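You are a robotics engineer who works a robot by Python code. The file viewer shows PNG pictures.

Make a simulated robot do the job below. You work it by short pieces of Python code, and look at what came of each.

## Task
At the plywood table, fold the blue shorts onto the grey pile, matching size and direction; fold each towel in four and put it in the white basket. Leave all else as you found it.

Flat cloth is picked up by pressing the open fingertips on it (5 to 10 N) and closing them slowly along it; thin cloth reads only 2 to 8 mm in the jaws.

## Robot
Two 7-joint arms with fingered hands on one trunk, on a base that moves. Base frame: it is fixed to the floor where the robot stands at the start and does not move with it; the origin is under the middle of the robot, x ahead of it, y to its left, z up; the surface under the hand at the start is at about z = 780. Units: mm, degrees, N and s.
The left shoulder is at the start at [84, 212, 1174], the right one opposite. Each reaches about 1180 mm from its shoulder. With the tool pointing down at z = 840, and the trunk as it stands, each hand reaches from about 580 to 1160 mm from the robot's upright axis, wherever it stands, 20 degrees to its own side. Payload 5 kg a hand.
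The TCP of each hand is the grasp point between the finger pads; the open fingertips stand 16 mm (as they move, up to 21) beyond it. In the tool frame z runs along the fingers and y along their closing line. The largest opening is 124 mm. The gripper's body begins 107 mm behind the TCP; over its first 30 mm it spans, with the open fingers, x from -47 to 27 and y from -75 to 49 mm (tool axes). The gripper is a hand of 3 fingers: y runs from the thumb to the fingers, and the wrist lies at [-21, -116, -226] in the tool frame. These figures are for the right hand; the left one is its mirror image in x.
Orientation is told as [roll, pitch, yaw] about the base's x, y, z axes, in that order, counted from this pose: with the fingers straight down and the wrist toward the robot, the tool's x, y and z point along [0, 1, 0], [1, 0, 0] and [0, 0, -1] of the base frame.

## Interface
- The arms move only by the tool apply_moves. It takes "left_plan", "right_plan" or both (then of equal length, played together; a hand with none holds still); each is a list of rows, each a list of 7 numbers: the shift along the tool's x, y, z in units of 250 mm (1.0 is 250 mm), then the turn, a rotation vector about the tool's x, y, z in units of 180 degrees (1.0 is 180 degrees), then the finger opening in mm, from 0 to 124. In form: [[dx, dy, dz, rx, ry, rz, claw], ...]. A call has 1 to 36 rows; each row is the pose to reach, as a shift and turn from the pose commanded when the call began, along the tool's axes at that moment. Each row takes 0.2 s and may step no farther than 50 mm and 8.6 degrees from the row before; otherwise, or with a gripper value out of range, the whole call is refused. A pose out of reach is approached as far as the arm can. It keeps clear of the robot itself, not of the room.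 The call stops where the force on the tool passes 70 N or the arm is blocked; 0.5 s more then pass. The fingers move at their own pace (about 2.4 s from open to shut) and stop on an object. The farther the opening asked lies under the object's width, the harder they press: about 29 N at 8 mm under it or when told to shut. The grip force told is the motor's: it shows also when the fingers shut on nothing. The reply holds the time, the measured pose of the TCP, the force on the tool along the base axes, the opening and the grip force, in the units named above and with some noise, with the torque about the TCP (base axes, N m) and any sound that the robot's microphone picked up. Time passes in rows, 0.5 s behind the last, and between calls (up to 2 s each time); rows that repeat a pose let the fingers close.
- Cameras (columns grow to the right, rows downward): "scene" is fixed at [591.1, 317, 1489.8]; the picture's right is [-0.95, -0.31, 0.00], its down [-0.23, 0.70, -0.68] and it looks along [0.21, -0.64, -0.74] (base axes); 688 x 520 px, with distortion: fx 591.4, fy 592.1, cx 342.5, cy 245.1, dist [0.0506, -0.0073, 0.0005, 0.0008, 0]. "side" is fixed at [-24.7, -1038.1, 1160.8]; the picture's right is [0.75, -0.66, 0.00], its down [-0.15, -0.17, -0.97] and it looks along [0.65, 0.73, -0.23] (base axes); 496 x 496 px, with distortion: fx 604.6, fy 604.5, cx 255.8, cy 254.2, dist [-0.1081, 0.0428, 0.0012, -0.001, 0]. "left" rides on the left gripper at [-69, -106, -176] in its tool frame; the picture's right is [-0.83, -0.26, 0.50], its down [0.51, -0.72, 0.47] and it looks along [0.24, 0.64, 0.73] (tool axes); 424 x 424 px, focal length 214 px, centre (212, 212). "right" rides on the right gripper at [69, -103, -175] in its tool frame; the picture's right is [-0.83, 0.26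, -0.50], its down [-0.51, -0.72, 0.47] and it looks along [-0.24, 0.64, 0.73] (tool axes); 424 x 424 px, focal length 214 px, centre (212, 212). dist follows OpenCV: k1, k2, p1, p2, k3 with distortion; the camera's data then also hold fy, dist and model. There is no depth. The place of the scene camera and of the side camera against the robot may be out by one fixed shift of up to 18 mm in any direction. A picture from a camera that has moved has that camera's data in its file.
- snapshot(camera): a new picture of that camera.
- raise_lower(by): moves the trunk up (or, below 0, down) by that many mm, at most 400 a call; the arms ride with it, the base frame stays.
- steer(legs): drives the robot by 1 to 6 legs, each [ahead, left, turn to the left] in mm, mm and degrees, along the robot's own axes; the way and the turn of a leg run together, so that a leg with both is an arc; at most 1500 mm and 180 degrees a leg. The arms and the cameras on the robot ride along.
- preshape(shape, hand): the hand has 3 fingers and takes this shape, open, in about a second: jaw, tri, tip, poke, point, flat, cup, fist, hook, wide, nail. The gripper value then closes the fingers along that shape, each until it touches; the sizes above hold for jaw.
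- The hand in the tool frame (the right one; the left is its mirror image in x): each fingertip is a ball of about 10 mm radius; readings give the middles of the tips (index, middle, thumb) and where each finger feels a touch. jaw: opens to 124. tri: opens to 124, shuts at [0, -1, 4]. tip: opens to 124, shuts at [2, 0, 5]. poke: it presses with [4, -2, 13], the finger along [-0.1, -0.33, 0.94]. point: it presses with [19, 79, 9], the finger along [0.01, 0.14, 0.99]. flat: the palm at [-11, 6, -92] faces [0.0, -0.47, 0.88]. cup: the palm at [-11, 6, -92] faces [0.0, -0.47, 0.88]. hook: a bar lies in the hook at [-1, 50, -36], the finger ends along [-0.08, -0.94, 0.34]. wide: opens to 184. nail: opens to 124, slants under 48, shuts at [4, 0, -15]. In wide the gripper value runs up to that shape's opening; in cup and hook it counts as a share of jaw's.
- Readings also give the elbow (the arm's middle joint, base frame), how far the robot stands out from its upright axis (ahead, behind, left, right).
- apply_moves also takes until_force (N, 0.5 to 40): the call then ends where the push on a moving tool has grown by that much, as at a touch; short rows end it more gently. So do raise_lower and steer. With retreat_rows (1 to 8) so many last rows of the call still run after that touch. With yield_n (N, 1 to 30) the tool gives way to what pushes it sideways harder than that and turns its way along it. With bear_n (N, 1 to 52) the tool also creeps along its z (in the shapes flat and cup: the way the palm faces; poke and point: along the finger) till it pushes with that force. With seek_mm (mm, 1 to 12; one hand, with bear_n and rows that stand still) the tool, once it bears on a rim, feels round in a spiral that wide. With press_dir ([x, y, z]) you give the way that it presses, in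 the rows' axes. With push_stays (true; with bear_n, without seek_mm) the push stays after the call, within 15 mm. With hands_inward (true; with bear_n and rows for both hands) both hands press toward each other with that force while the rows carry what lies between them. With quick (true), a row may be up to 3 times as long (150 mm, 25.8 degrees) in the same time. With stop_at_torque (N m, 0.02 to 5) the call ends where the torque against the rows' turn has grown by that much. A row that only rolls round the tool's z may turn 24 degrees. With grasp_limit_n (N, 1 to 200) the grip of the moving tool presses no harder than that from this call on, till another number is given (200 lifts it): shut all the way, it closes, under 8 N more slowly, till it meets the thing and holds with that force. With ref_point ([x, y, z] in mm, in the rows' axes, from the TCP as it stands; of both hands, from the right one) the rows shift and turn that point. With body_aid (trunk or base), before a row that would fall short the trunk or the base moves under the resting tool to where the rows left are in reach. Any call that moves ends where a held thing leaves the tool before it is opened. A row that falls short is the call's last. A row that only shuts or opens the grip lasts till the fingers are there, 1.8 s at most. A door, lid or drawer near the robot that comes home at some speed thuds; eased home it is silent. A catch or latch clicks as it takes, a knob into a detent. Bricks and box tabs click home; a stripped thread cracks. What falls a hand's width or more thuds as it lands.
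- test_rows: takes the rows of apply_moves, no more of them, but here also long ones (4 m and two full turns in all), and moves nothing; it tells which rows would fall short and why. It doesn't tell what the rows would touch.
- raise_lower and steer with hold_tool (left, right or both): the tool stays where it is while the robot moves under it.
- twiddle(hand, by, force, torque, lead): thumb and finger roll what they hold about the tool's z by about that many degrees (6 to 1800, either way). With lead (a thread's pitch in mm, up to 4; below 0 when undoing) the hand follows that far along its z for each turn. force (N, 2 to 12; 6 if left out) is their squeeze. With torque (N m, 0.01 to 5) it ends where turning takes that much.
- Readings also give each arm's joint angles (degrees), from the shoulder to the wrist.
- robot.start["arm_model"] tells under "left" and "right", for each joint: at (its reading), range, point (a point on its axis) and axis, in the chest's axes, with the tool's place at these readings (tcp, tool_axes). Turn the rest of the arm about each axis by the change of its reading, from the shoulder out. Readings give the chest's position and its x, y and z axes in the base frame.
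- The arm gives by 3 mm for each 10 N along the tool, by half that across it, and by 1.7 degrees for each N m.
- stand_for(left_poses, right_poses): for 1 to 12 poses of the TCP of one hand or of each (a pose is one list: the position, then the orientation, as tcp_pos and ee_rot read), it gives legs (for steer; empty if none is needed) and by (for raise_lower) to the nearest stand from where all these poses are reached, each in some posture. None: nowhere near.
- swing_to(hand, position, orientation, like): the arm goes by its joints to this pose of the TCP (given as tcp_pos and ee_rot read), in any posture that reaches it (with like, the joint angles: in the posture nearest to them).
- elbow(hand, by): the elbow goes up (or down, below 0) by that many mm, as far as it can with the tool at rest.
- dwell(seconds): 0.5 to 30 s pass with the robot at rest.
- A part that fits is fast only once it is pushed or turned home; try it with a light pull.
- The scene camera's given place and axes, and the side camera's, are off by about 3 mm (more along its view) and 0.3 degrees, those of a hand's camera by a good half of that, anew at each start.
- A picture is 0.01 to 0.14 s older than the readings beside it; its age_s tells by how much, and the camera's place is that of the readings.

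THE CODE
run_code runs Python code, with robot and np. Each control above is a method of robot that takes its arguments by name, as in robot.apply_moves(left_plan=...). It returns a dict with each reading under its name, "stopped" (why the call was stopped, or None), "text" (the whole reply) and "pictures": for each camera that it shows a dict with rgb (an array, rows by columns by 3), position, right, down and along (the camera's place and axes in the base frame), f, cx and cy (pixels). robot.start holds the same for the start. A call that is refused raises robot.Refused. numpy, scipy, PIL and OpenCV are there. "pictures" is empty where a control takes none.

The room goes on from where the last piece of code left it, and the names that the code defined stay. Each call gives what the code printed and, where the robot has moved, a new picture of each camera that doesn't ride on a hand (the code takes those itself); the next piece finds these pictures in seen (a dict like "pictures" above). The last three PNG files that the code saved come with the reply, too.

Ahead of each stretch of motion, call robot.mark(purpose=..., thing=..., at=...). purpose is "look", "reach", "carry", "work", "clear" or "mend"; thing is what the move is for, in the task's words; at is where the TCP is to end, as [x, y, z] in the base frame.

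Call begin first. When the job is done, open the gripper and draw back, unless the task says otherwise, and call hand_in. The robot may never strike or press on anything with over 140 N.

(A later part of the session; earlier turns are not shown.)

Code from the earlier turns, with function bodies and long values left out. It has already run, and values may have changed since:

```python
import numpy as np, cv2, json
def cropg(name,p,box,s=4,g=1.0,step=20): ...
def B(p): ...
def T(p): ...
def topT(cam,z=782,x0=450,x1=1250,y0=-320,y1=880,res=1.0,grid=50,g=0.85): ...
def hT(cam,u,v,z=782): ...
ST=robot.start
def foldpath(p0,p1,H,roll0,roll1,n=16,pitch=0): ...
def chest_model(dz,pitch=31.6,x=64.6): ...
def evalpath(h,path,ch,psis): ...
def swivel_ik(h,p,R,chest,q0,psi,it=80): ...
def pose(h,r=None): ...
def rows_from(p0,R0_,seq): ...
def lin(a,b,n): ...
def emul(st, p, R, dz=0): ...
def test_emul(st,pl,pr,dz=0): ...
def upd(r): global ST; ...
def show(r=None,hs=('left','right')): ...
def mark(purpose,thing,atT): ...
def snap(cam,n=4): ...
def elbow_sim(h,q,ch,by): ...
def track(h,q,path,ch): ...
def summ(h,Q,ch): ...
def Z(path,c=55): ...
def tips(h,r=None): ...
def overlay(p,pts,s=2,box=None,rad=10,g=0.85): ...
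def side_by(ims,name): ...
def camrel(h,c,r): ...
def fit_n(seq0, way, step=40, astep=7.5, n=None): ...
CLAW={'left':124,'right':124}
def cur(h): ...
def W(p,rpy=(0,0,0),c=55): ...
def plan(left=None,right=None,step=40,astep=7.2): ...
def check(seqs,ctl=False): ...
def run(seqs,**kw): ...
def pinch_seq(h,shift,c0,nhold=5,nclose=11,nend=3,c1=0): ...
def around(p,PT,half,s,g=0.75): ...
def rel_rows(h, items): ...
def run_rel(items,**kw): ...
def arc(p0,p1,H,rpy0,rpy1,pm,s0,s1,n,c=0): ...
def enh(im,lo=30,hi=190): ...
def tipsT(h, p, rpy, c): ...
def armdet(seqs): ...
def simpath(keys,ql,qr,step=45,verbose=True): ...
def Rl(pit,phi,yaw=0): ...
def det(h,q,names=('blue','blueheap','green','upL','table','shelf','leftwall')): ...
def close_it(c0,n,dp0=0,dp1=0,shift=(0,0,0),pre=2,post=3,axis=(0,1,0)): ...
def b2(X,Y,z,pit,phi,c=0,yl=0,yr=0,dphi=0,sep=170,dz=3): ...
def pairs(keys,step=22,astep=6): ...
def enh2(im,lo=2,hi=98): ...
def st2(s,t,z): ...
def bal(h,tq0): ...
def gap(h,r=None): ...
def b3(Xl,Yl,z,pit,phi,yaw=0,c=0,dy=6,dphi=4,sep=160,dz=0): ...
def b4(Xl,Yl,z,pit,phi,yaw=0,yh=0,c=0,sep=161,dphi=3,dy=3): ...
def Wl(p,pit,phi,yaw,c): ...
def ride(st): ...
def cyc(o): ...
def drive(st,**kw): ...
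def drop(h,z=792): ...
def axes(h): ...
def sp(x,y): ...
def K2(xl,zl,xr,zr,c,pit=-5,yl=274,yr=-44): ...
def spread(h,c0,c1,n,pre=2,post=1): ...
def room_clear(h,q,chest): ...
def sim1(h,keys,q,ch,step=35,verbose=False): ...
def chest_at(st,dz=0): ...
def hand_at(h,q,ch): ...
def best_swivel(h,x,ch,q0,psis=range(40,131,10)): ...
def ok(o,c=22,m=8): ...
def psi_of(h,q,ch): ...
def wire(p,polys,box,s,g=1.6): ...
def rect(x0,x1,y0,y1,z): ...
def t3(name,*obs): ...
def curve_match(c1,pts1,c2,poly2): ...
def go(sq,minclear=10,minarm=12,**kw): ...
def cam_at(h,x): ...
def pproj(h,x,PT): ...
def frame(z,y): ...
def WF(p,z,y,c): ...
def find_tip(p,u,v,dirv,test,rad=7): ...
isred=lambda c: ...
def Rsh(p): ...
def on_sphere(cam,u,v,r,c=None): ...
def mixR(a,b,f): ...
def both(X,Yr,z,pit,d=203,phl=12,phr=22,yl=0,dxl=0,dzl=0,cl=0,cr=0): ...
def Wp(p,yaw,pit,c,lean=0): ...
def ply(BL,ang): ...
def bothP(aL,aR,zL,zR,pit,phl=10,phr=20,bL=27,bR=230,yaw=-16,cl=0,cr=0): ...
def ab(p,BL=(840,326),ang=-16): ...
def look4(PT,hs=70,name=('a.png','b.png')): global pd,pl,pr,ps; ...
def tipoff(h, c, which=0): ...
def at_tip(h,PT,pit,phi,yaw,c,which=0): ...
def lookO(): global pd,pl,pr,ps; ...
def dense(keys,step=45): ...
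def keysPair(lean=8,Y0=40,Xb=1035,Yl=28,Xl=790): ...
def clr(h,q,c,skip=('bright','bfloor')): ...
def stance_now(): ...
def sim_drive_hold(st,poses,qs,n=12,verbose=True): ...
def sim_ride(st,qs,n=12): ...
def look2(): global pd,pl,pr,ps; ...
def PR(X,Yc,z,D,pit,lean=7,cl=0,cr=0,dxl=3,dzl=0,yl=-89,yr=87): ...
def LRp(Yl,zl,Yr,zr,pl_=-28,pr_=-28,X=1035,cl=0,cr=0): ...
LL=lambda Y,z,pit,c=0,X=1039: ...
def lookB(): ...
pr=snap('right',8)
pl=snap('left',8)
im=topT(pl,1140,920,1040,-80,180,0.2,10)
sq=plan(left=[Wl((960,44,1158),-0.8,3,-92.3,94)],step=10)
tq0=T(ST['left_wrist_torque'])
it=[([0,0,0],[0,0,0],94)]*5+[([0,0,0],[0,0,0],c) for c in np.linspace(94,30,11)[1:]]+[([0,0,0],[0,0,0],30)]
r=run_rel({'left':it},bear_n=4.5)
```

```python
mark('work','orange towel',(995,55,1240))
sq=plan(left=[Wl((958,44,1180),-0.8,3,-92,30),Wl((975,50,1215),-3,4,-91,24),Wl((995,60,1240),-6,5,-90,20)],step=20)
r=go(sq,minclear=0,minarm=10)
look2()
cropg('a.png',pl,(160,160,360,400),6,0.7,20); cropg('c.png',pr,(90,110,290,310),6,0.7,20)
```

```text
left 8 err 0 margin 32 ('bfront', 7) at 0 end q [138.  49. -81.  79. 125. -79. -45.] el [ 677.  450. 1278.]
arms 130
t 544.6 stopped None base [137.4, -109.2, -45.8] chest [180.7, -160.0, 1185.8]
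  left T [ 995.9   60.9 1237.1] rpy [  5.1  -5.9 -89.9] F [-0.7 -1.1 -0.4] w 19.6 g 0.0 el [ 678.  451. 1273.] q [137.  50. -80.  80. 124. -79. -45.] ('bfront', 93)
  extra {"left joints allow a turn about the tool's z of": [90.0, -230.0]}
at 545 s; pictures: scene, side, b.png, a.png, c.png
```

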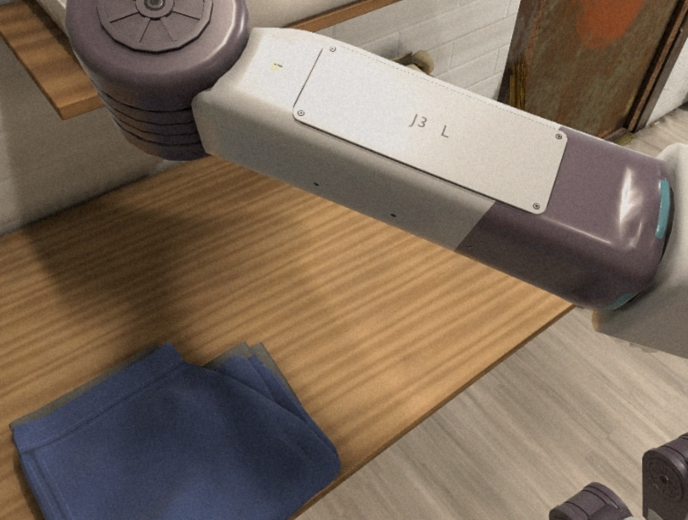

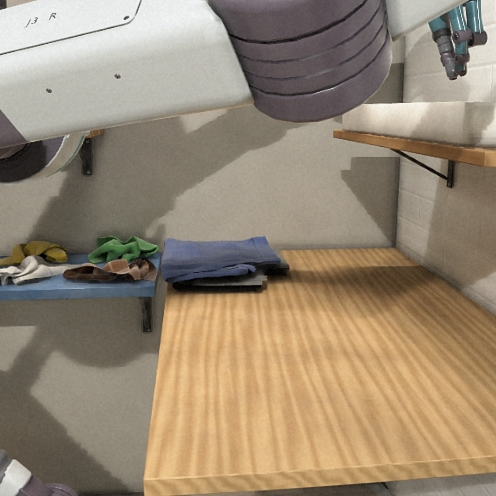

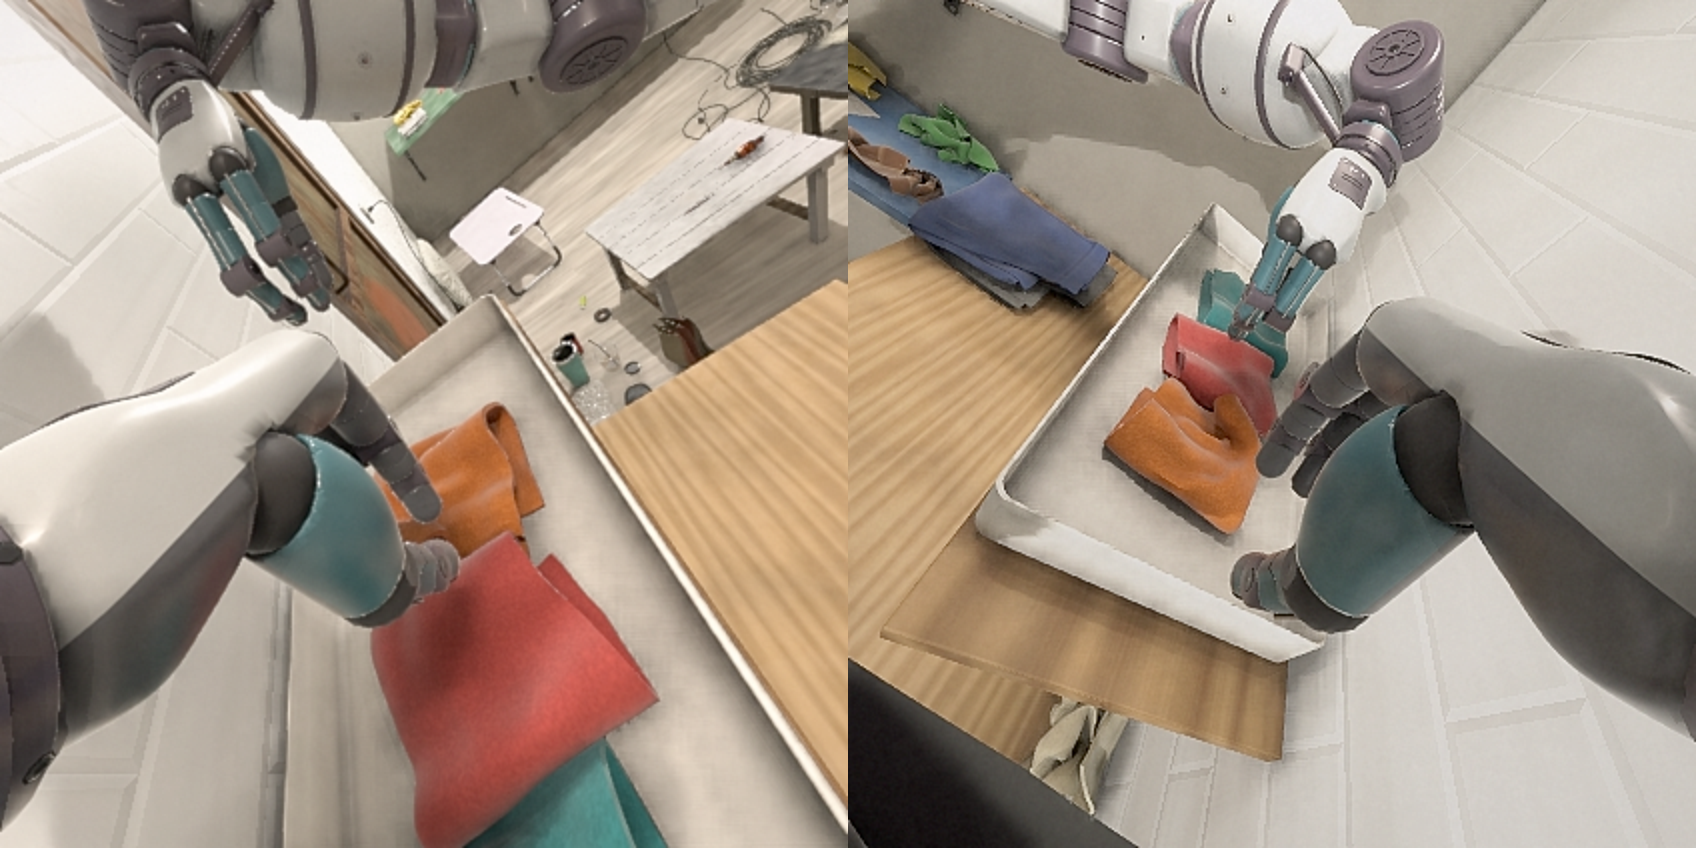

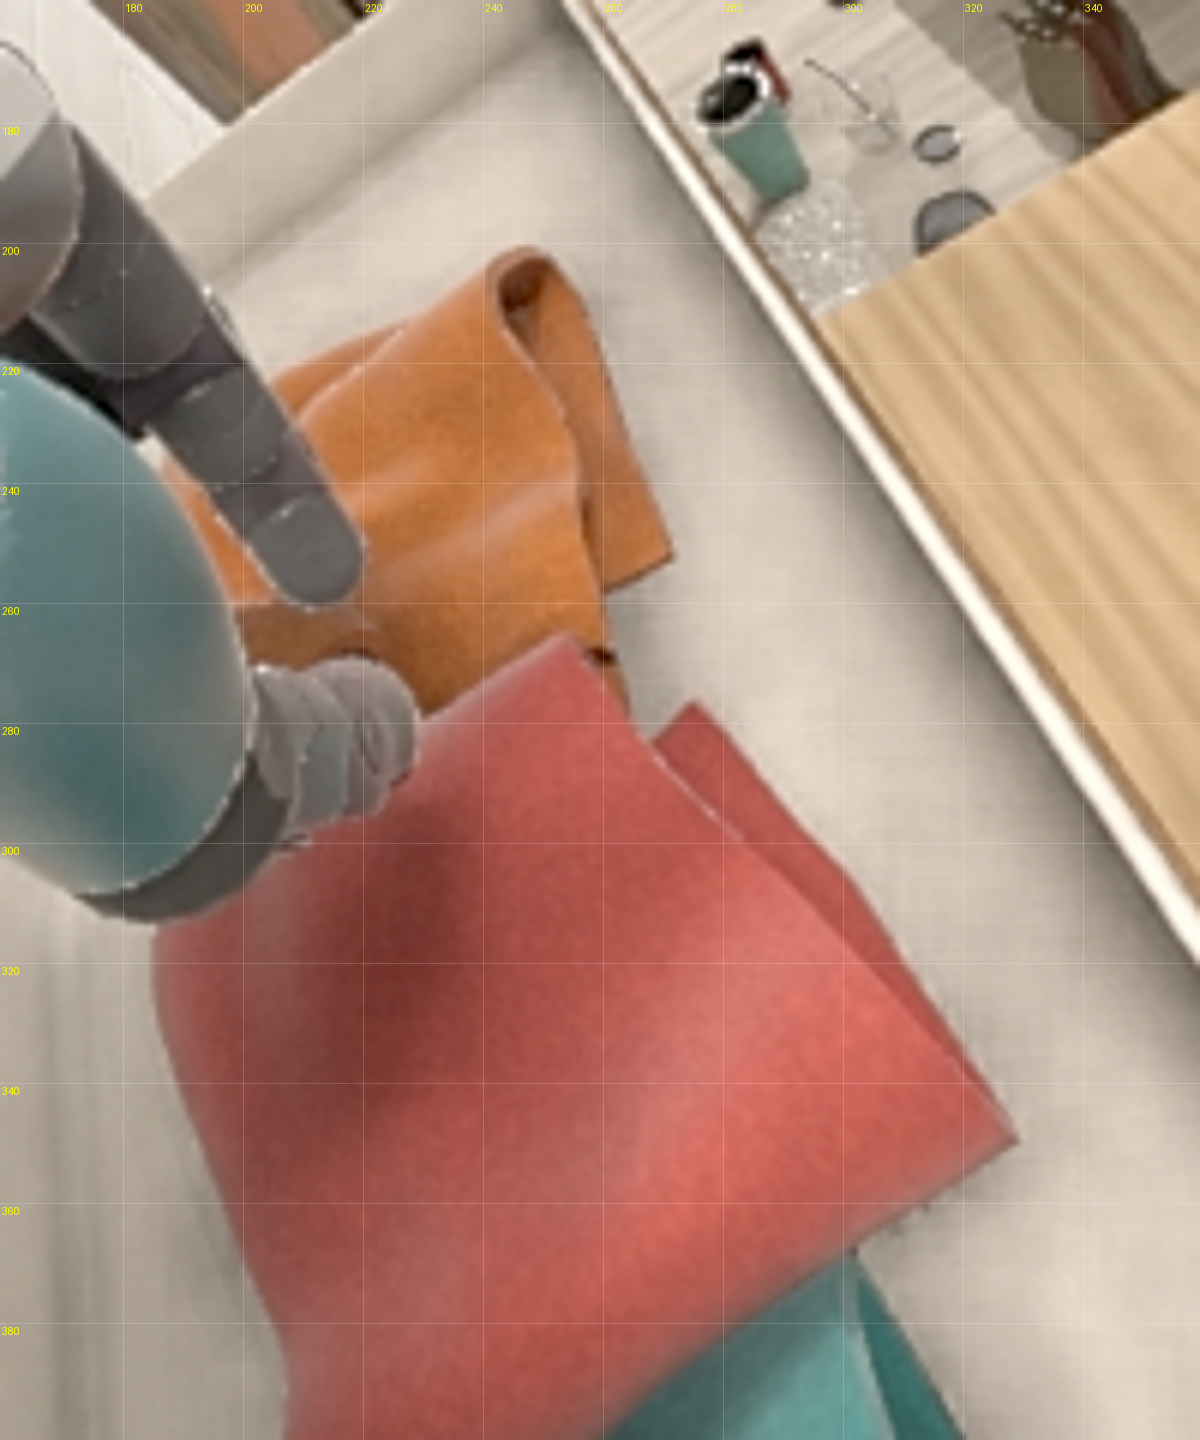

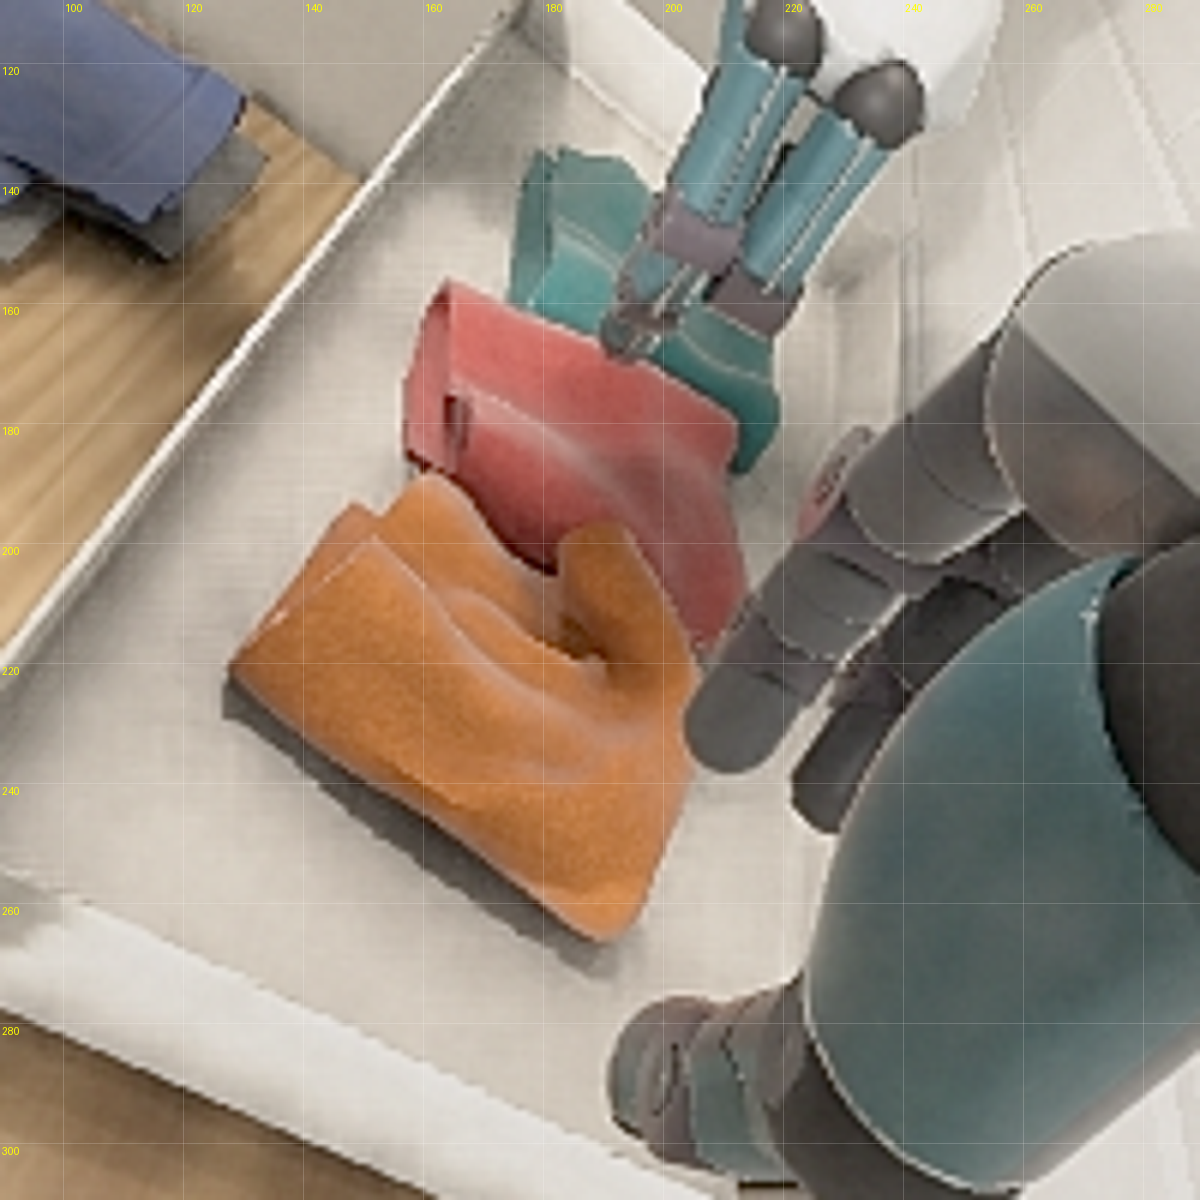

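```python
t3('red outer',(pr,157.5,186),(pl,275,277))
t3('red top corner',(pr,165,175.5),(pl,254,265))
t3('red fold front',(pr,164,156.5),(pl,329,349))
t3('o outer',(pr,148,193.5),(pl,271.5,252))
t3('o top corner',(pr,160.5,188.5),(pl,261,268))
t3('o fold front',(pr,128,221),(pl,250,202))
t3('o pleat',(pr,152,199),(pl,253,228))
t3('o loop top',(pr,188,197),(pl,214,263))
print(hT(pr,190,266,1150),hT(pr,212,181,1165),hT(pl,207,400,1165))
lookB()
```

```text
red outer [ 965.   58. 1137.] [[np.float64(-0.3), np.float64(-0.1)], [np.float64(-0.4), np.float64(0.2)]]
red top corner [ 968.   53. 1177.] [[np.float64(2.0), np.float64(0.8)], [np.float64(3.2), np.float64(-1.5)]]
red fold front [ 945.  148. 1152.] [[np.float64(-0.5), np.float64(-0.2)], [np.float64(-1.2), np.float64(0.5)]]
o outer [ 956.   23. 1135.] [[np.float64(-0.3), np.float64(-0.1)], [np.float64(-0.4), np.float64(0.2)]]
o top corner [ 973.   44. 1148.] [[np.float64(0.5), np.float64(0.2)], [np.float64(0.7), np.float64(-0.3)]]
o fold front [ 948.  -72. 1145.] [[np.float64(0.1), np.float64(0.1)], [np.float64(0.1), np.float64(-0.0)]]
o pleat [ 962.  -11. 1159.] [[np.float64(-1.4), np.float64(-0.5)], [np.float64(-1.7), np.float64(0.8)]]
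o loop top [1021.   25. 1184.] [[np.float64(-0.2), np.float64(-0.0)], [np.float64(-0.3), np.float64(0.1)]]
[1076.5  -95.3 1150. ] [1082.4  171.7 1165. ] [1077.7  153.8 1165. ]
at 545 s; pictures: a.png
```

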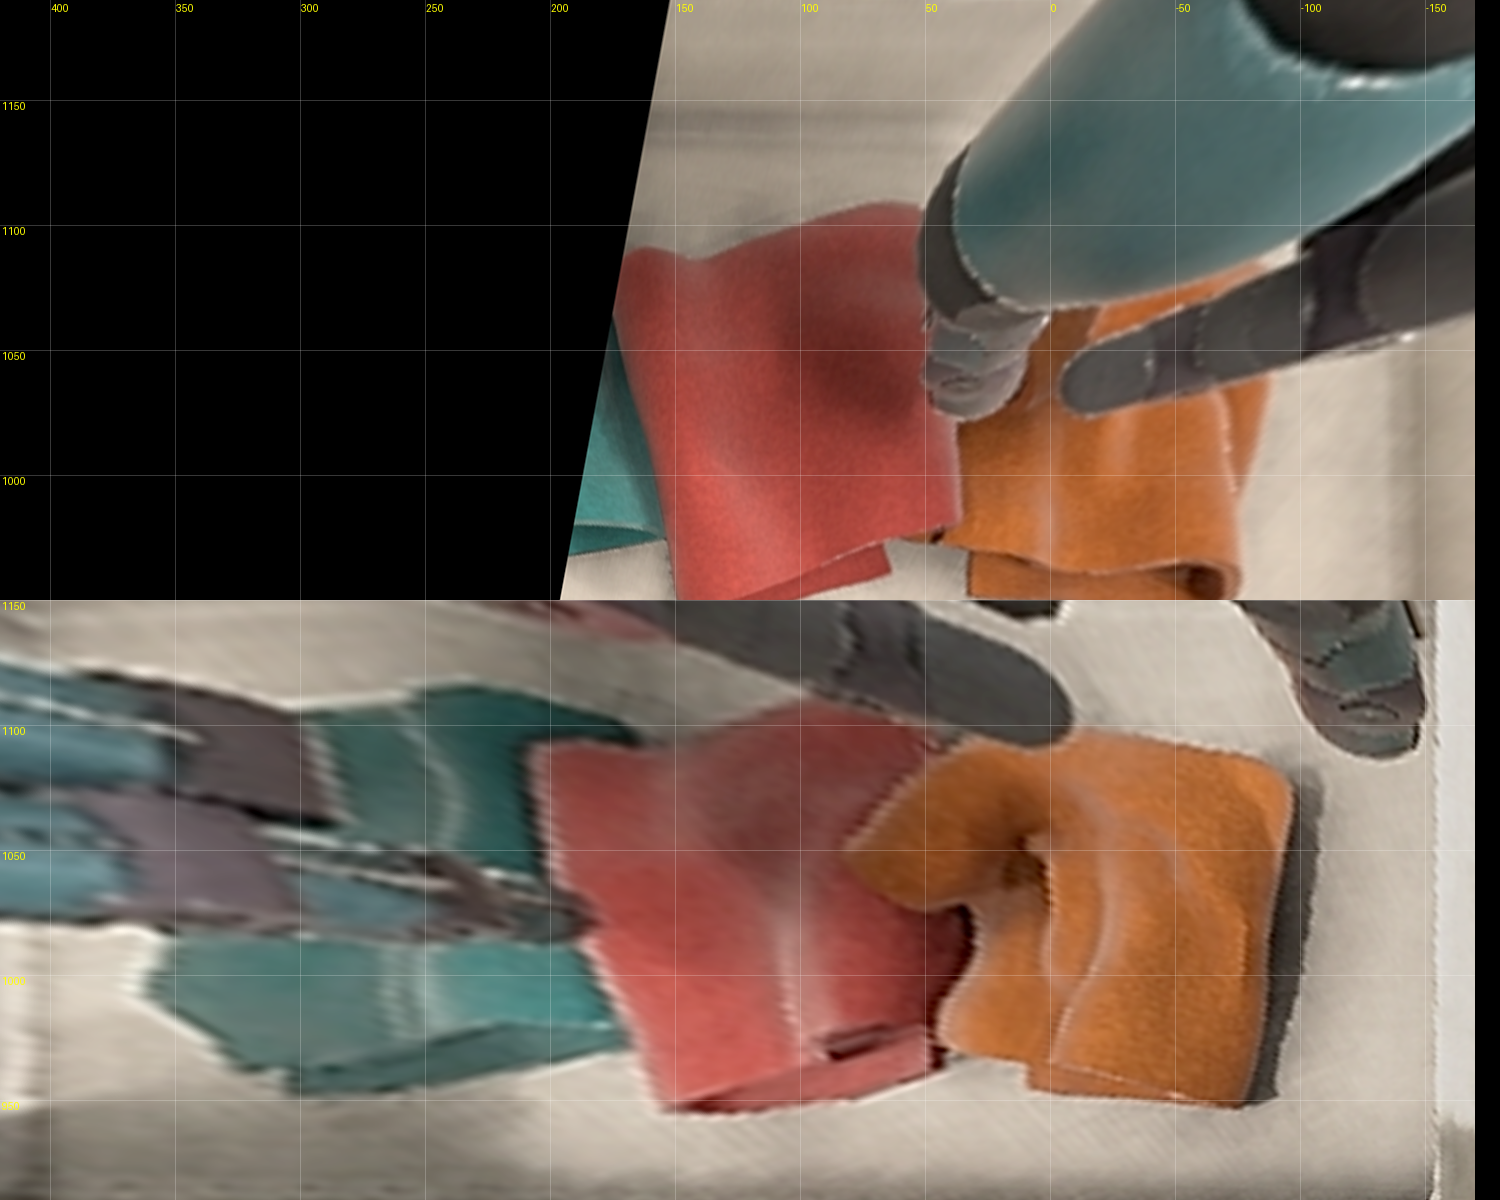

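```python
mark('work','red and orange towels',(982,24,1166))
TL=lambda X,Y,z,c,pit=-1: Wl((X,Y,z),pit,4,-90,c)
s1=plan(left=[TL(985,26,1195,4),TL(982,22,1167,4)],step=16)['left']
s2=[TL(982,22+4*f,1167,4+112*f) for f in np.linspace(0,1,13)[1:]]
s3=[TL(982,26,1167,116),TL(984,26,1185,116),TL(987,28,1205,104),TL(990,30,1225,85),TL(992,34,1235,60)]
r=go({'left':s1+s2+s3},minclear=10,minarm=10)
look2()
cropg('a.png',pl,(160,160,360,400),6,0.7,20); cropg('c.png',pr,(90,110,290,310),6,0.7,20)
```

```text
left 25 err 0 margin 31 ('bfront', 32) at 7 end q [139.  46. -82.  79. 122. -81. -42.] el [ 692.  425. 1288.]
arms 100
t 558.7 stopped None base [137.4, -109.2, -45.8] chest [180.7, -159.9, 1185.9]
  left T [ 991.2   33.5 1235.1] rpy [  4.1  -1.1 -89.8] F [-0.9 -1.2 -0.1] w 83.6 g 0.1 el [ 690.  426. 1289.] q [139.  46. -82.  79. 122. -81. -42.] ('bfront', 86)
  extra {"left joints allow a turn about the tool's z of": [70.0, -220.0]}
at 559 s; pictures: scene, side, b.png, a.png, c.png
```

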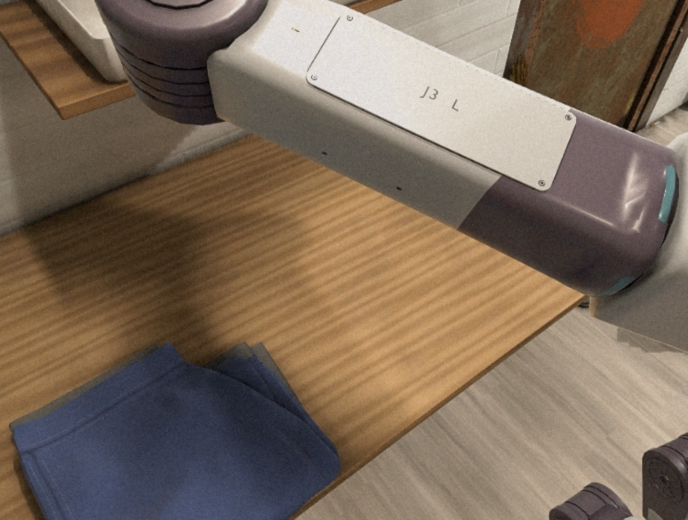

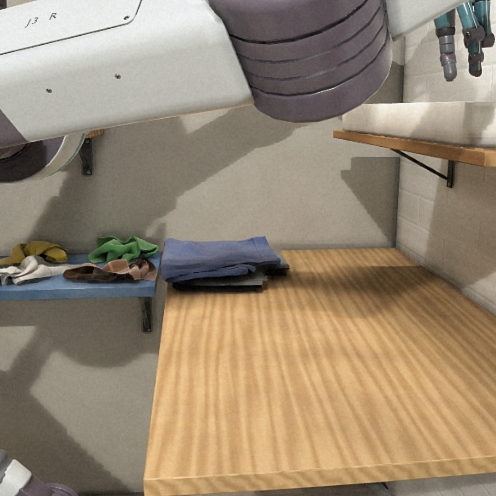

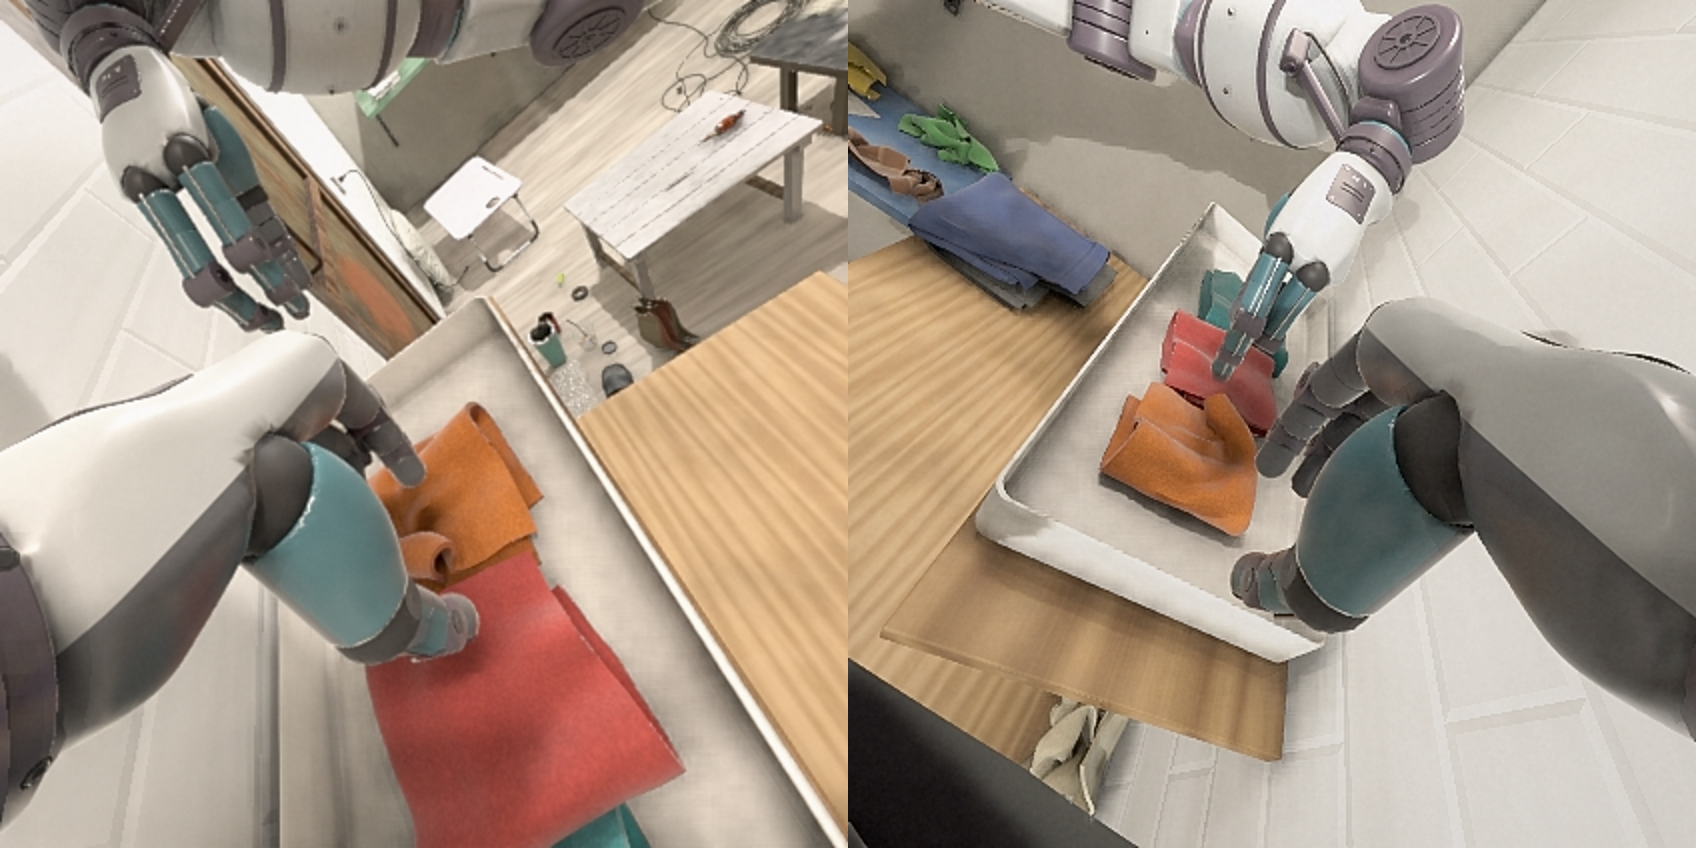

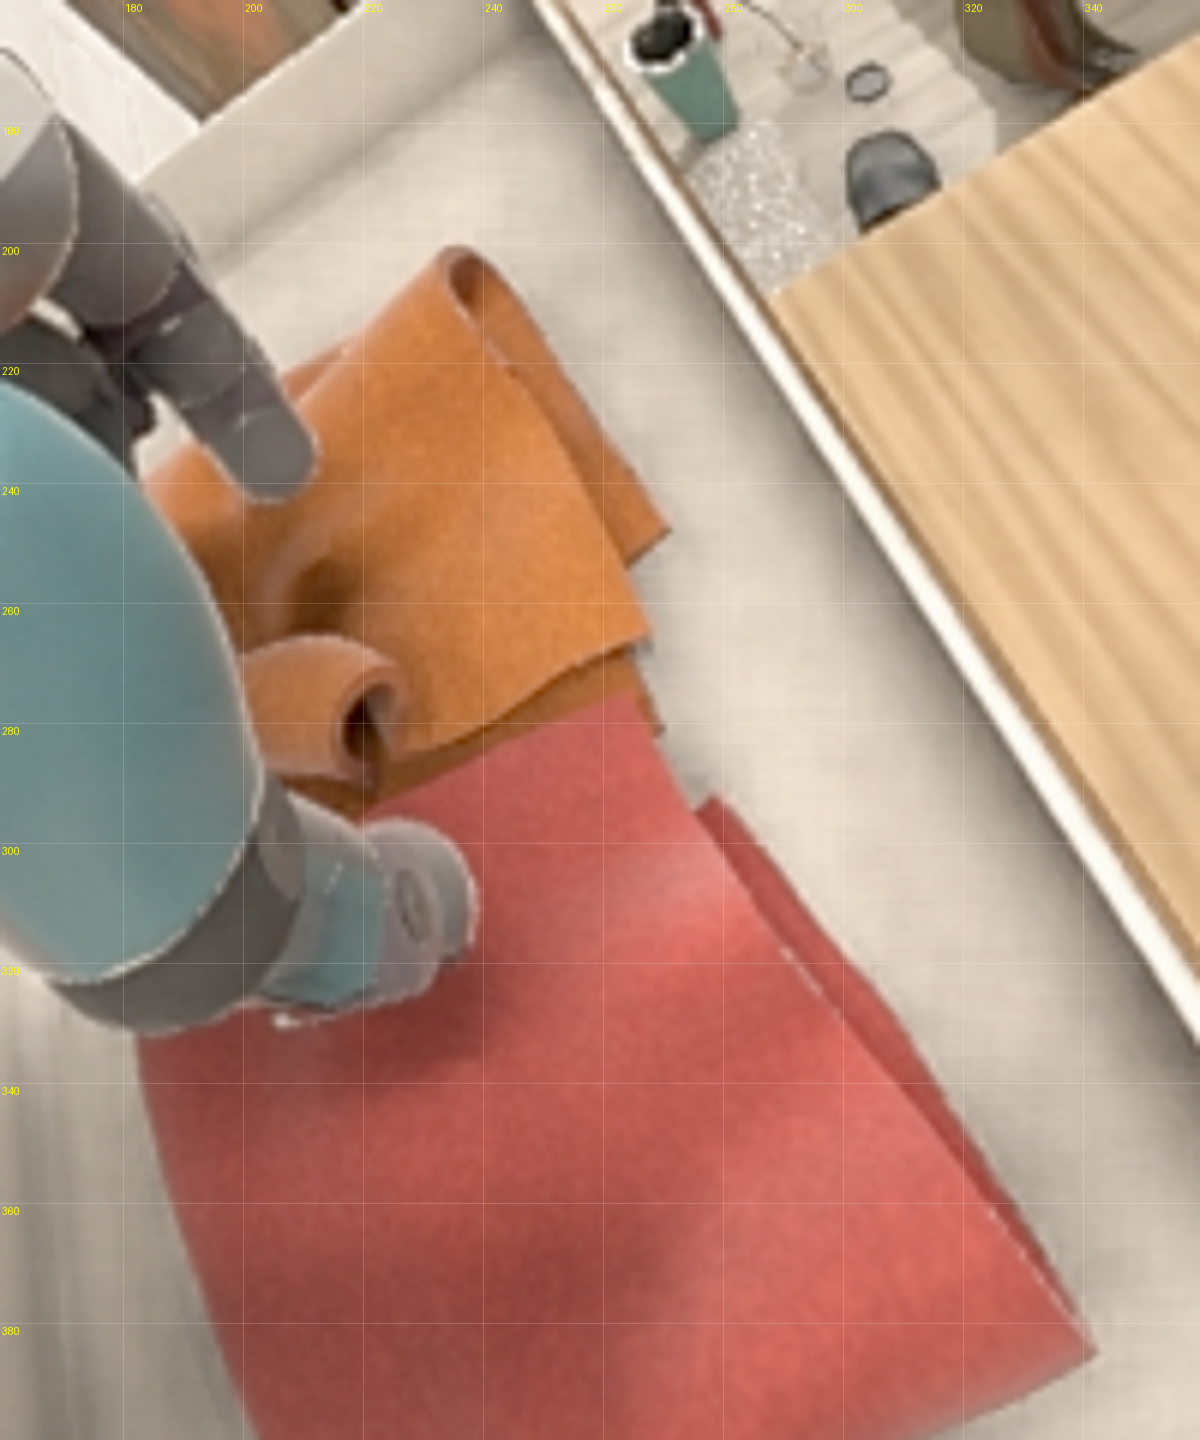

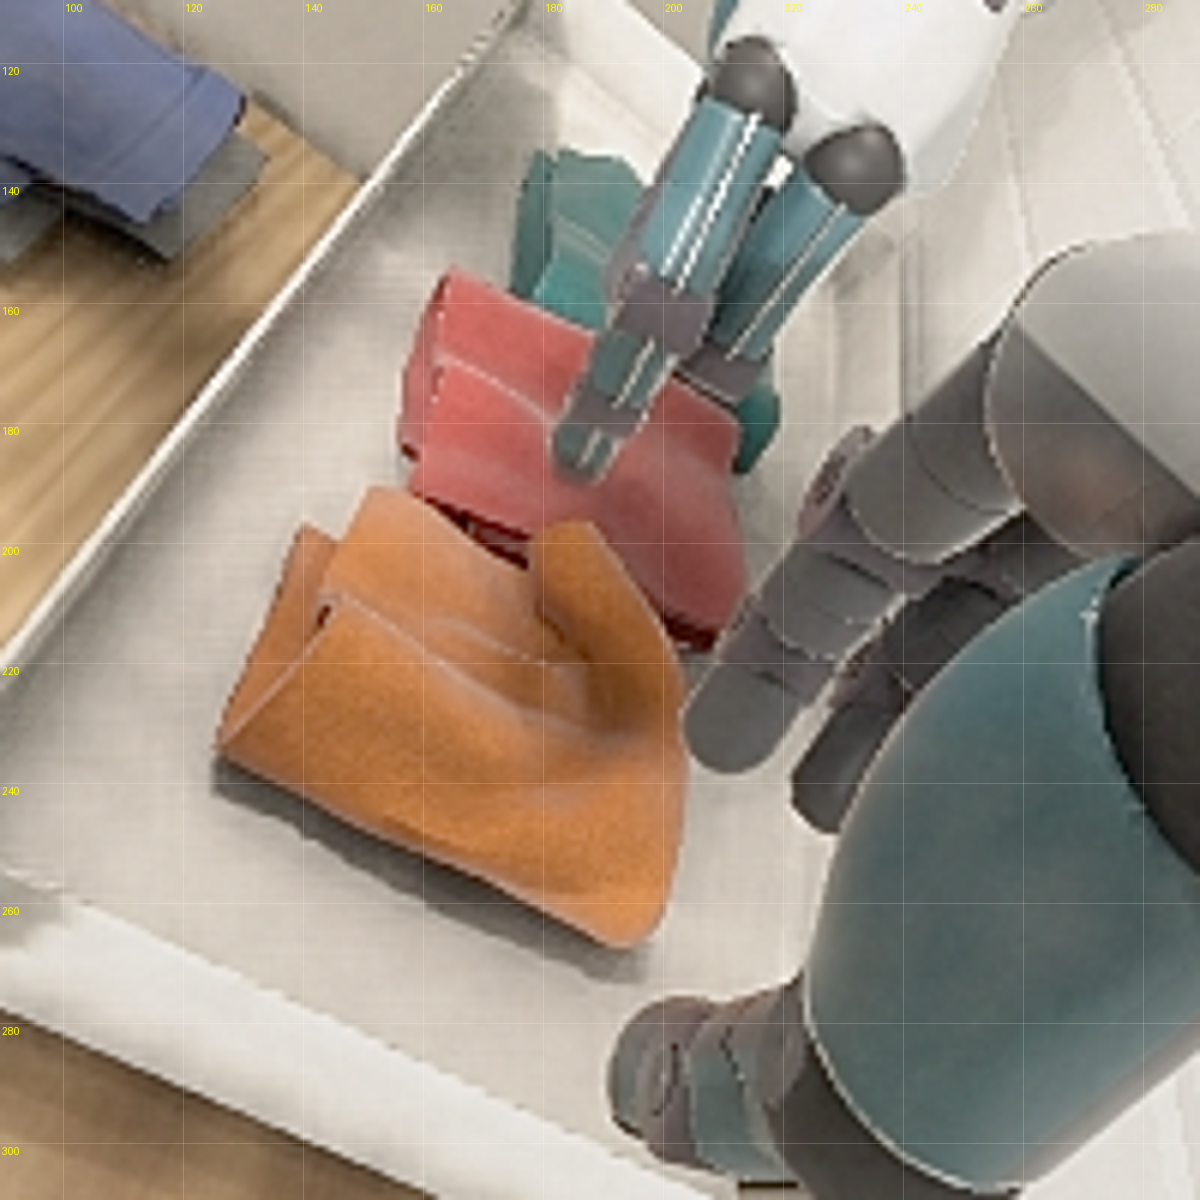

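```python
Lp=t3('o loop top',(pr,183,196.5),(pl,220,269))
mark('work','orange towel',(1085,14,1170))
sq=plan(left=[TL(982,20,1205,20),TL(980,12,1171,4),TL(1030,14,1171,4),TL(1078,16,1170,4),TL(1085,20,1205,4),TL(1040,90,1260,20,-12)],step=13)
r=go(sq,minclear=10,minarm=10)
look2()
cropg('a.png',pl,(160,160,360,400),6,0.7,20); cropg('c.png',pr,(90,110,290,310),6,0.7,20)
```

```text
o loop top [1009.   16. 1184.] [[np.float64(-1.2), np.float64(-0.3)], [np.float64(-1.7), np.float64(0.7)]]
left 28 err 0 margin 31 ('backwall', 22) at 17 end q [136.  47. -78.  68. 128. -82. -52.] el [ 689.  436. 1271.]
arms 98
t 565.3 stopped None base [137.4, -109.2, -45.8] chest [180.9, -159.6, 1185.0]
  left T [1040.5   91.3 1260.1] rpy [  3.9 -12.2 -90. ] F [-0.4 -1.1 -0.3] w 21.5 g 0.1 el [ 690.  436. 1269.] q [136.  47. -77.  68. 128. -82. -52.] ('backwall', 66)
  extra {"left joints allow a turn about the tool's z of": [50.0, -220.0]}
at 565 s; pictures: scene, side, b.png, a.png, c.png
```

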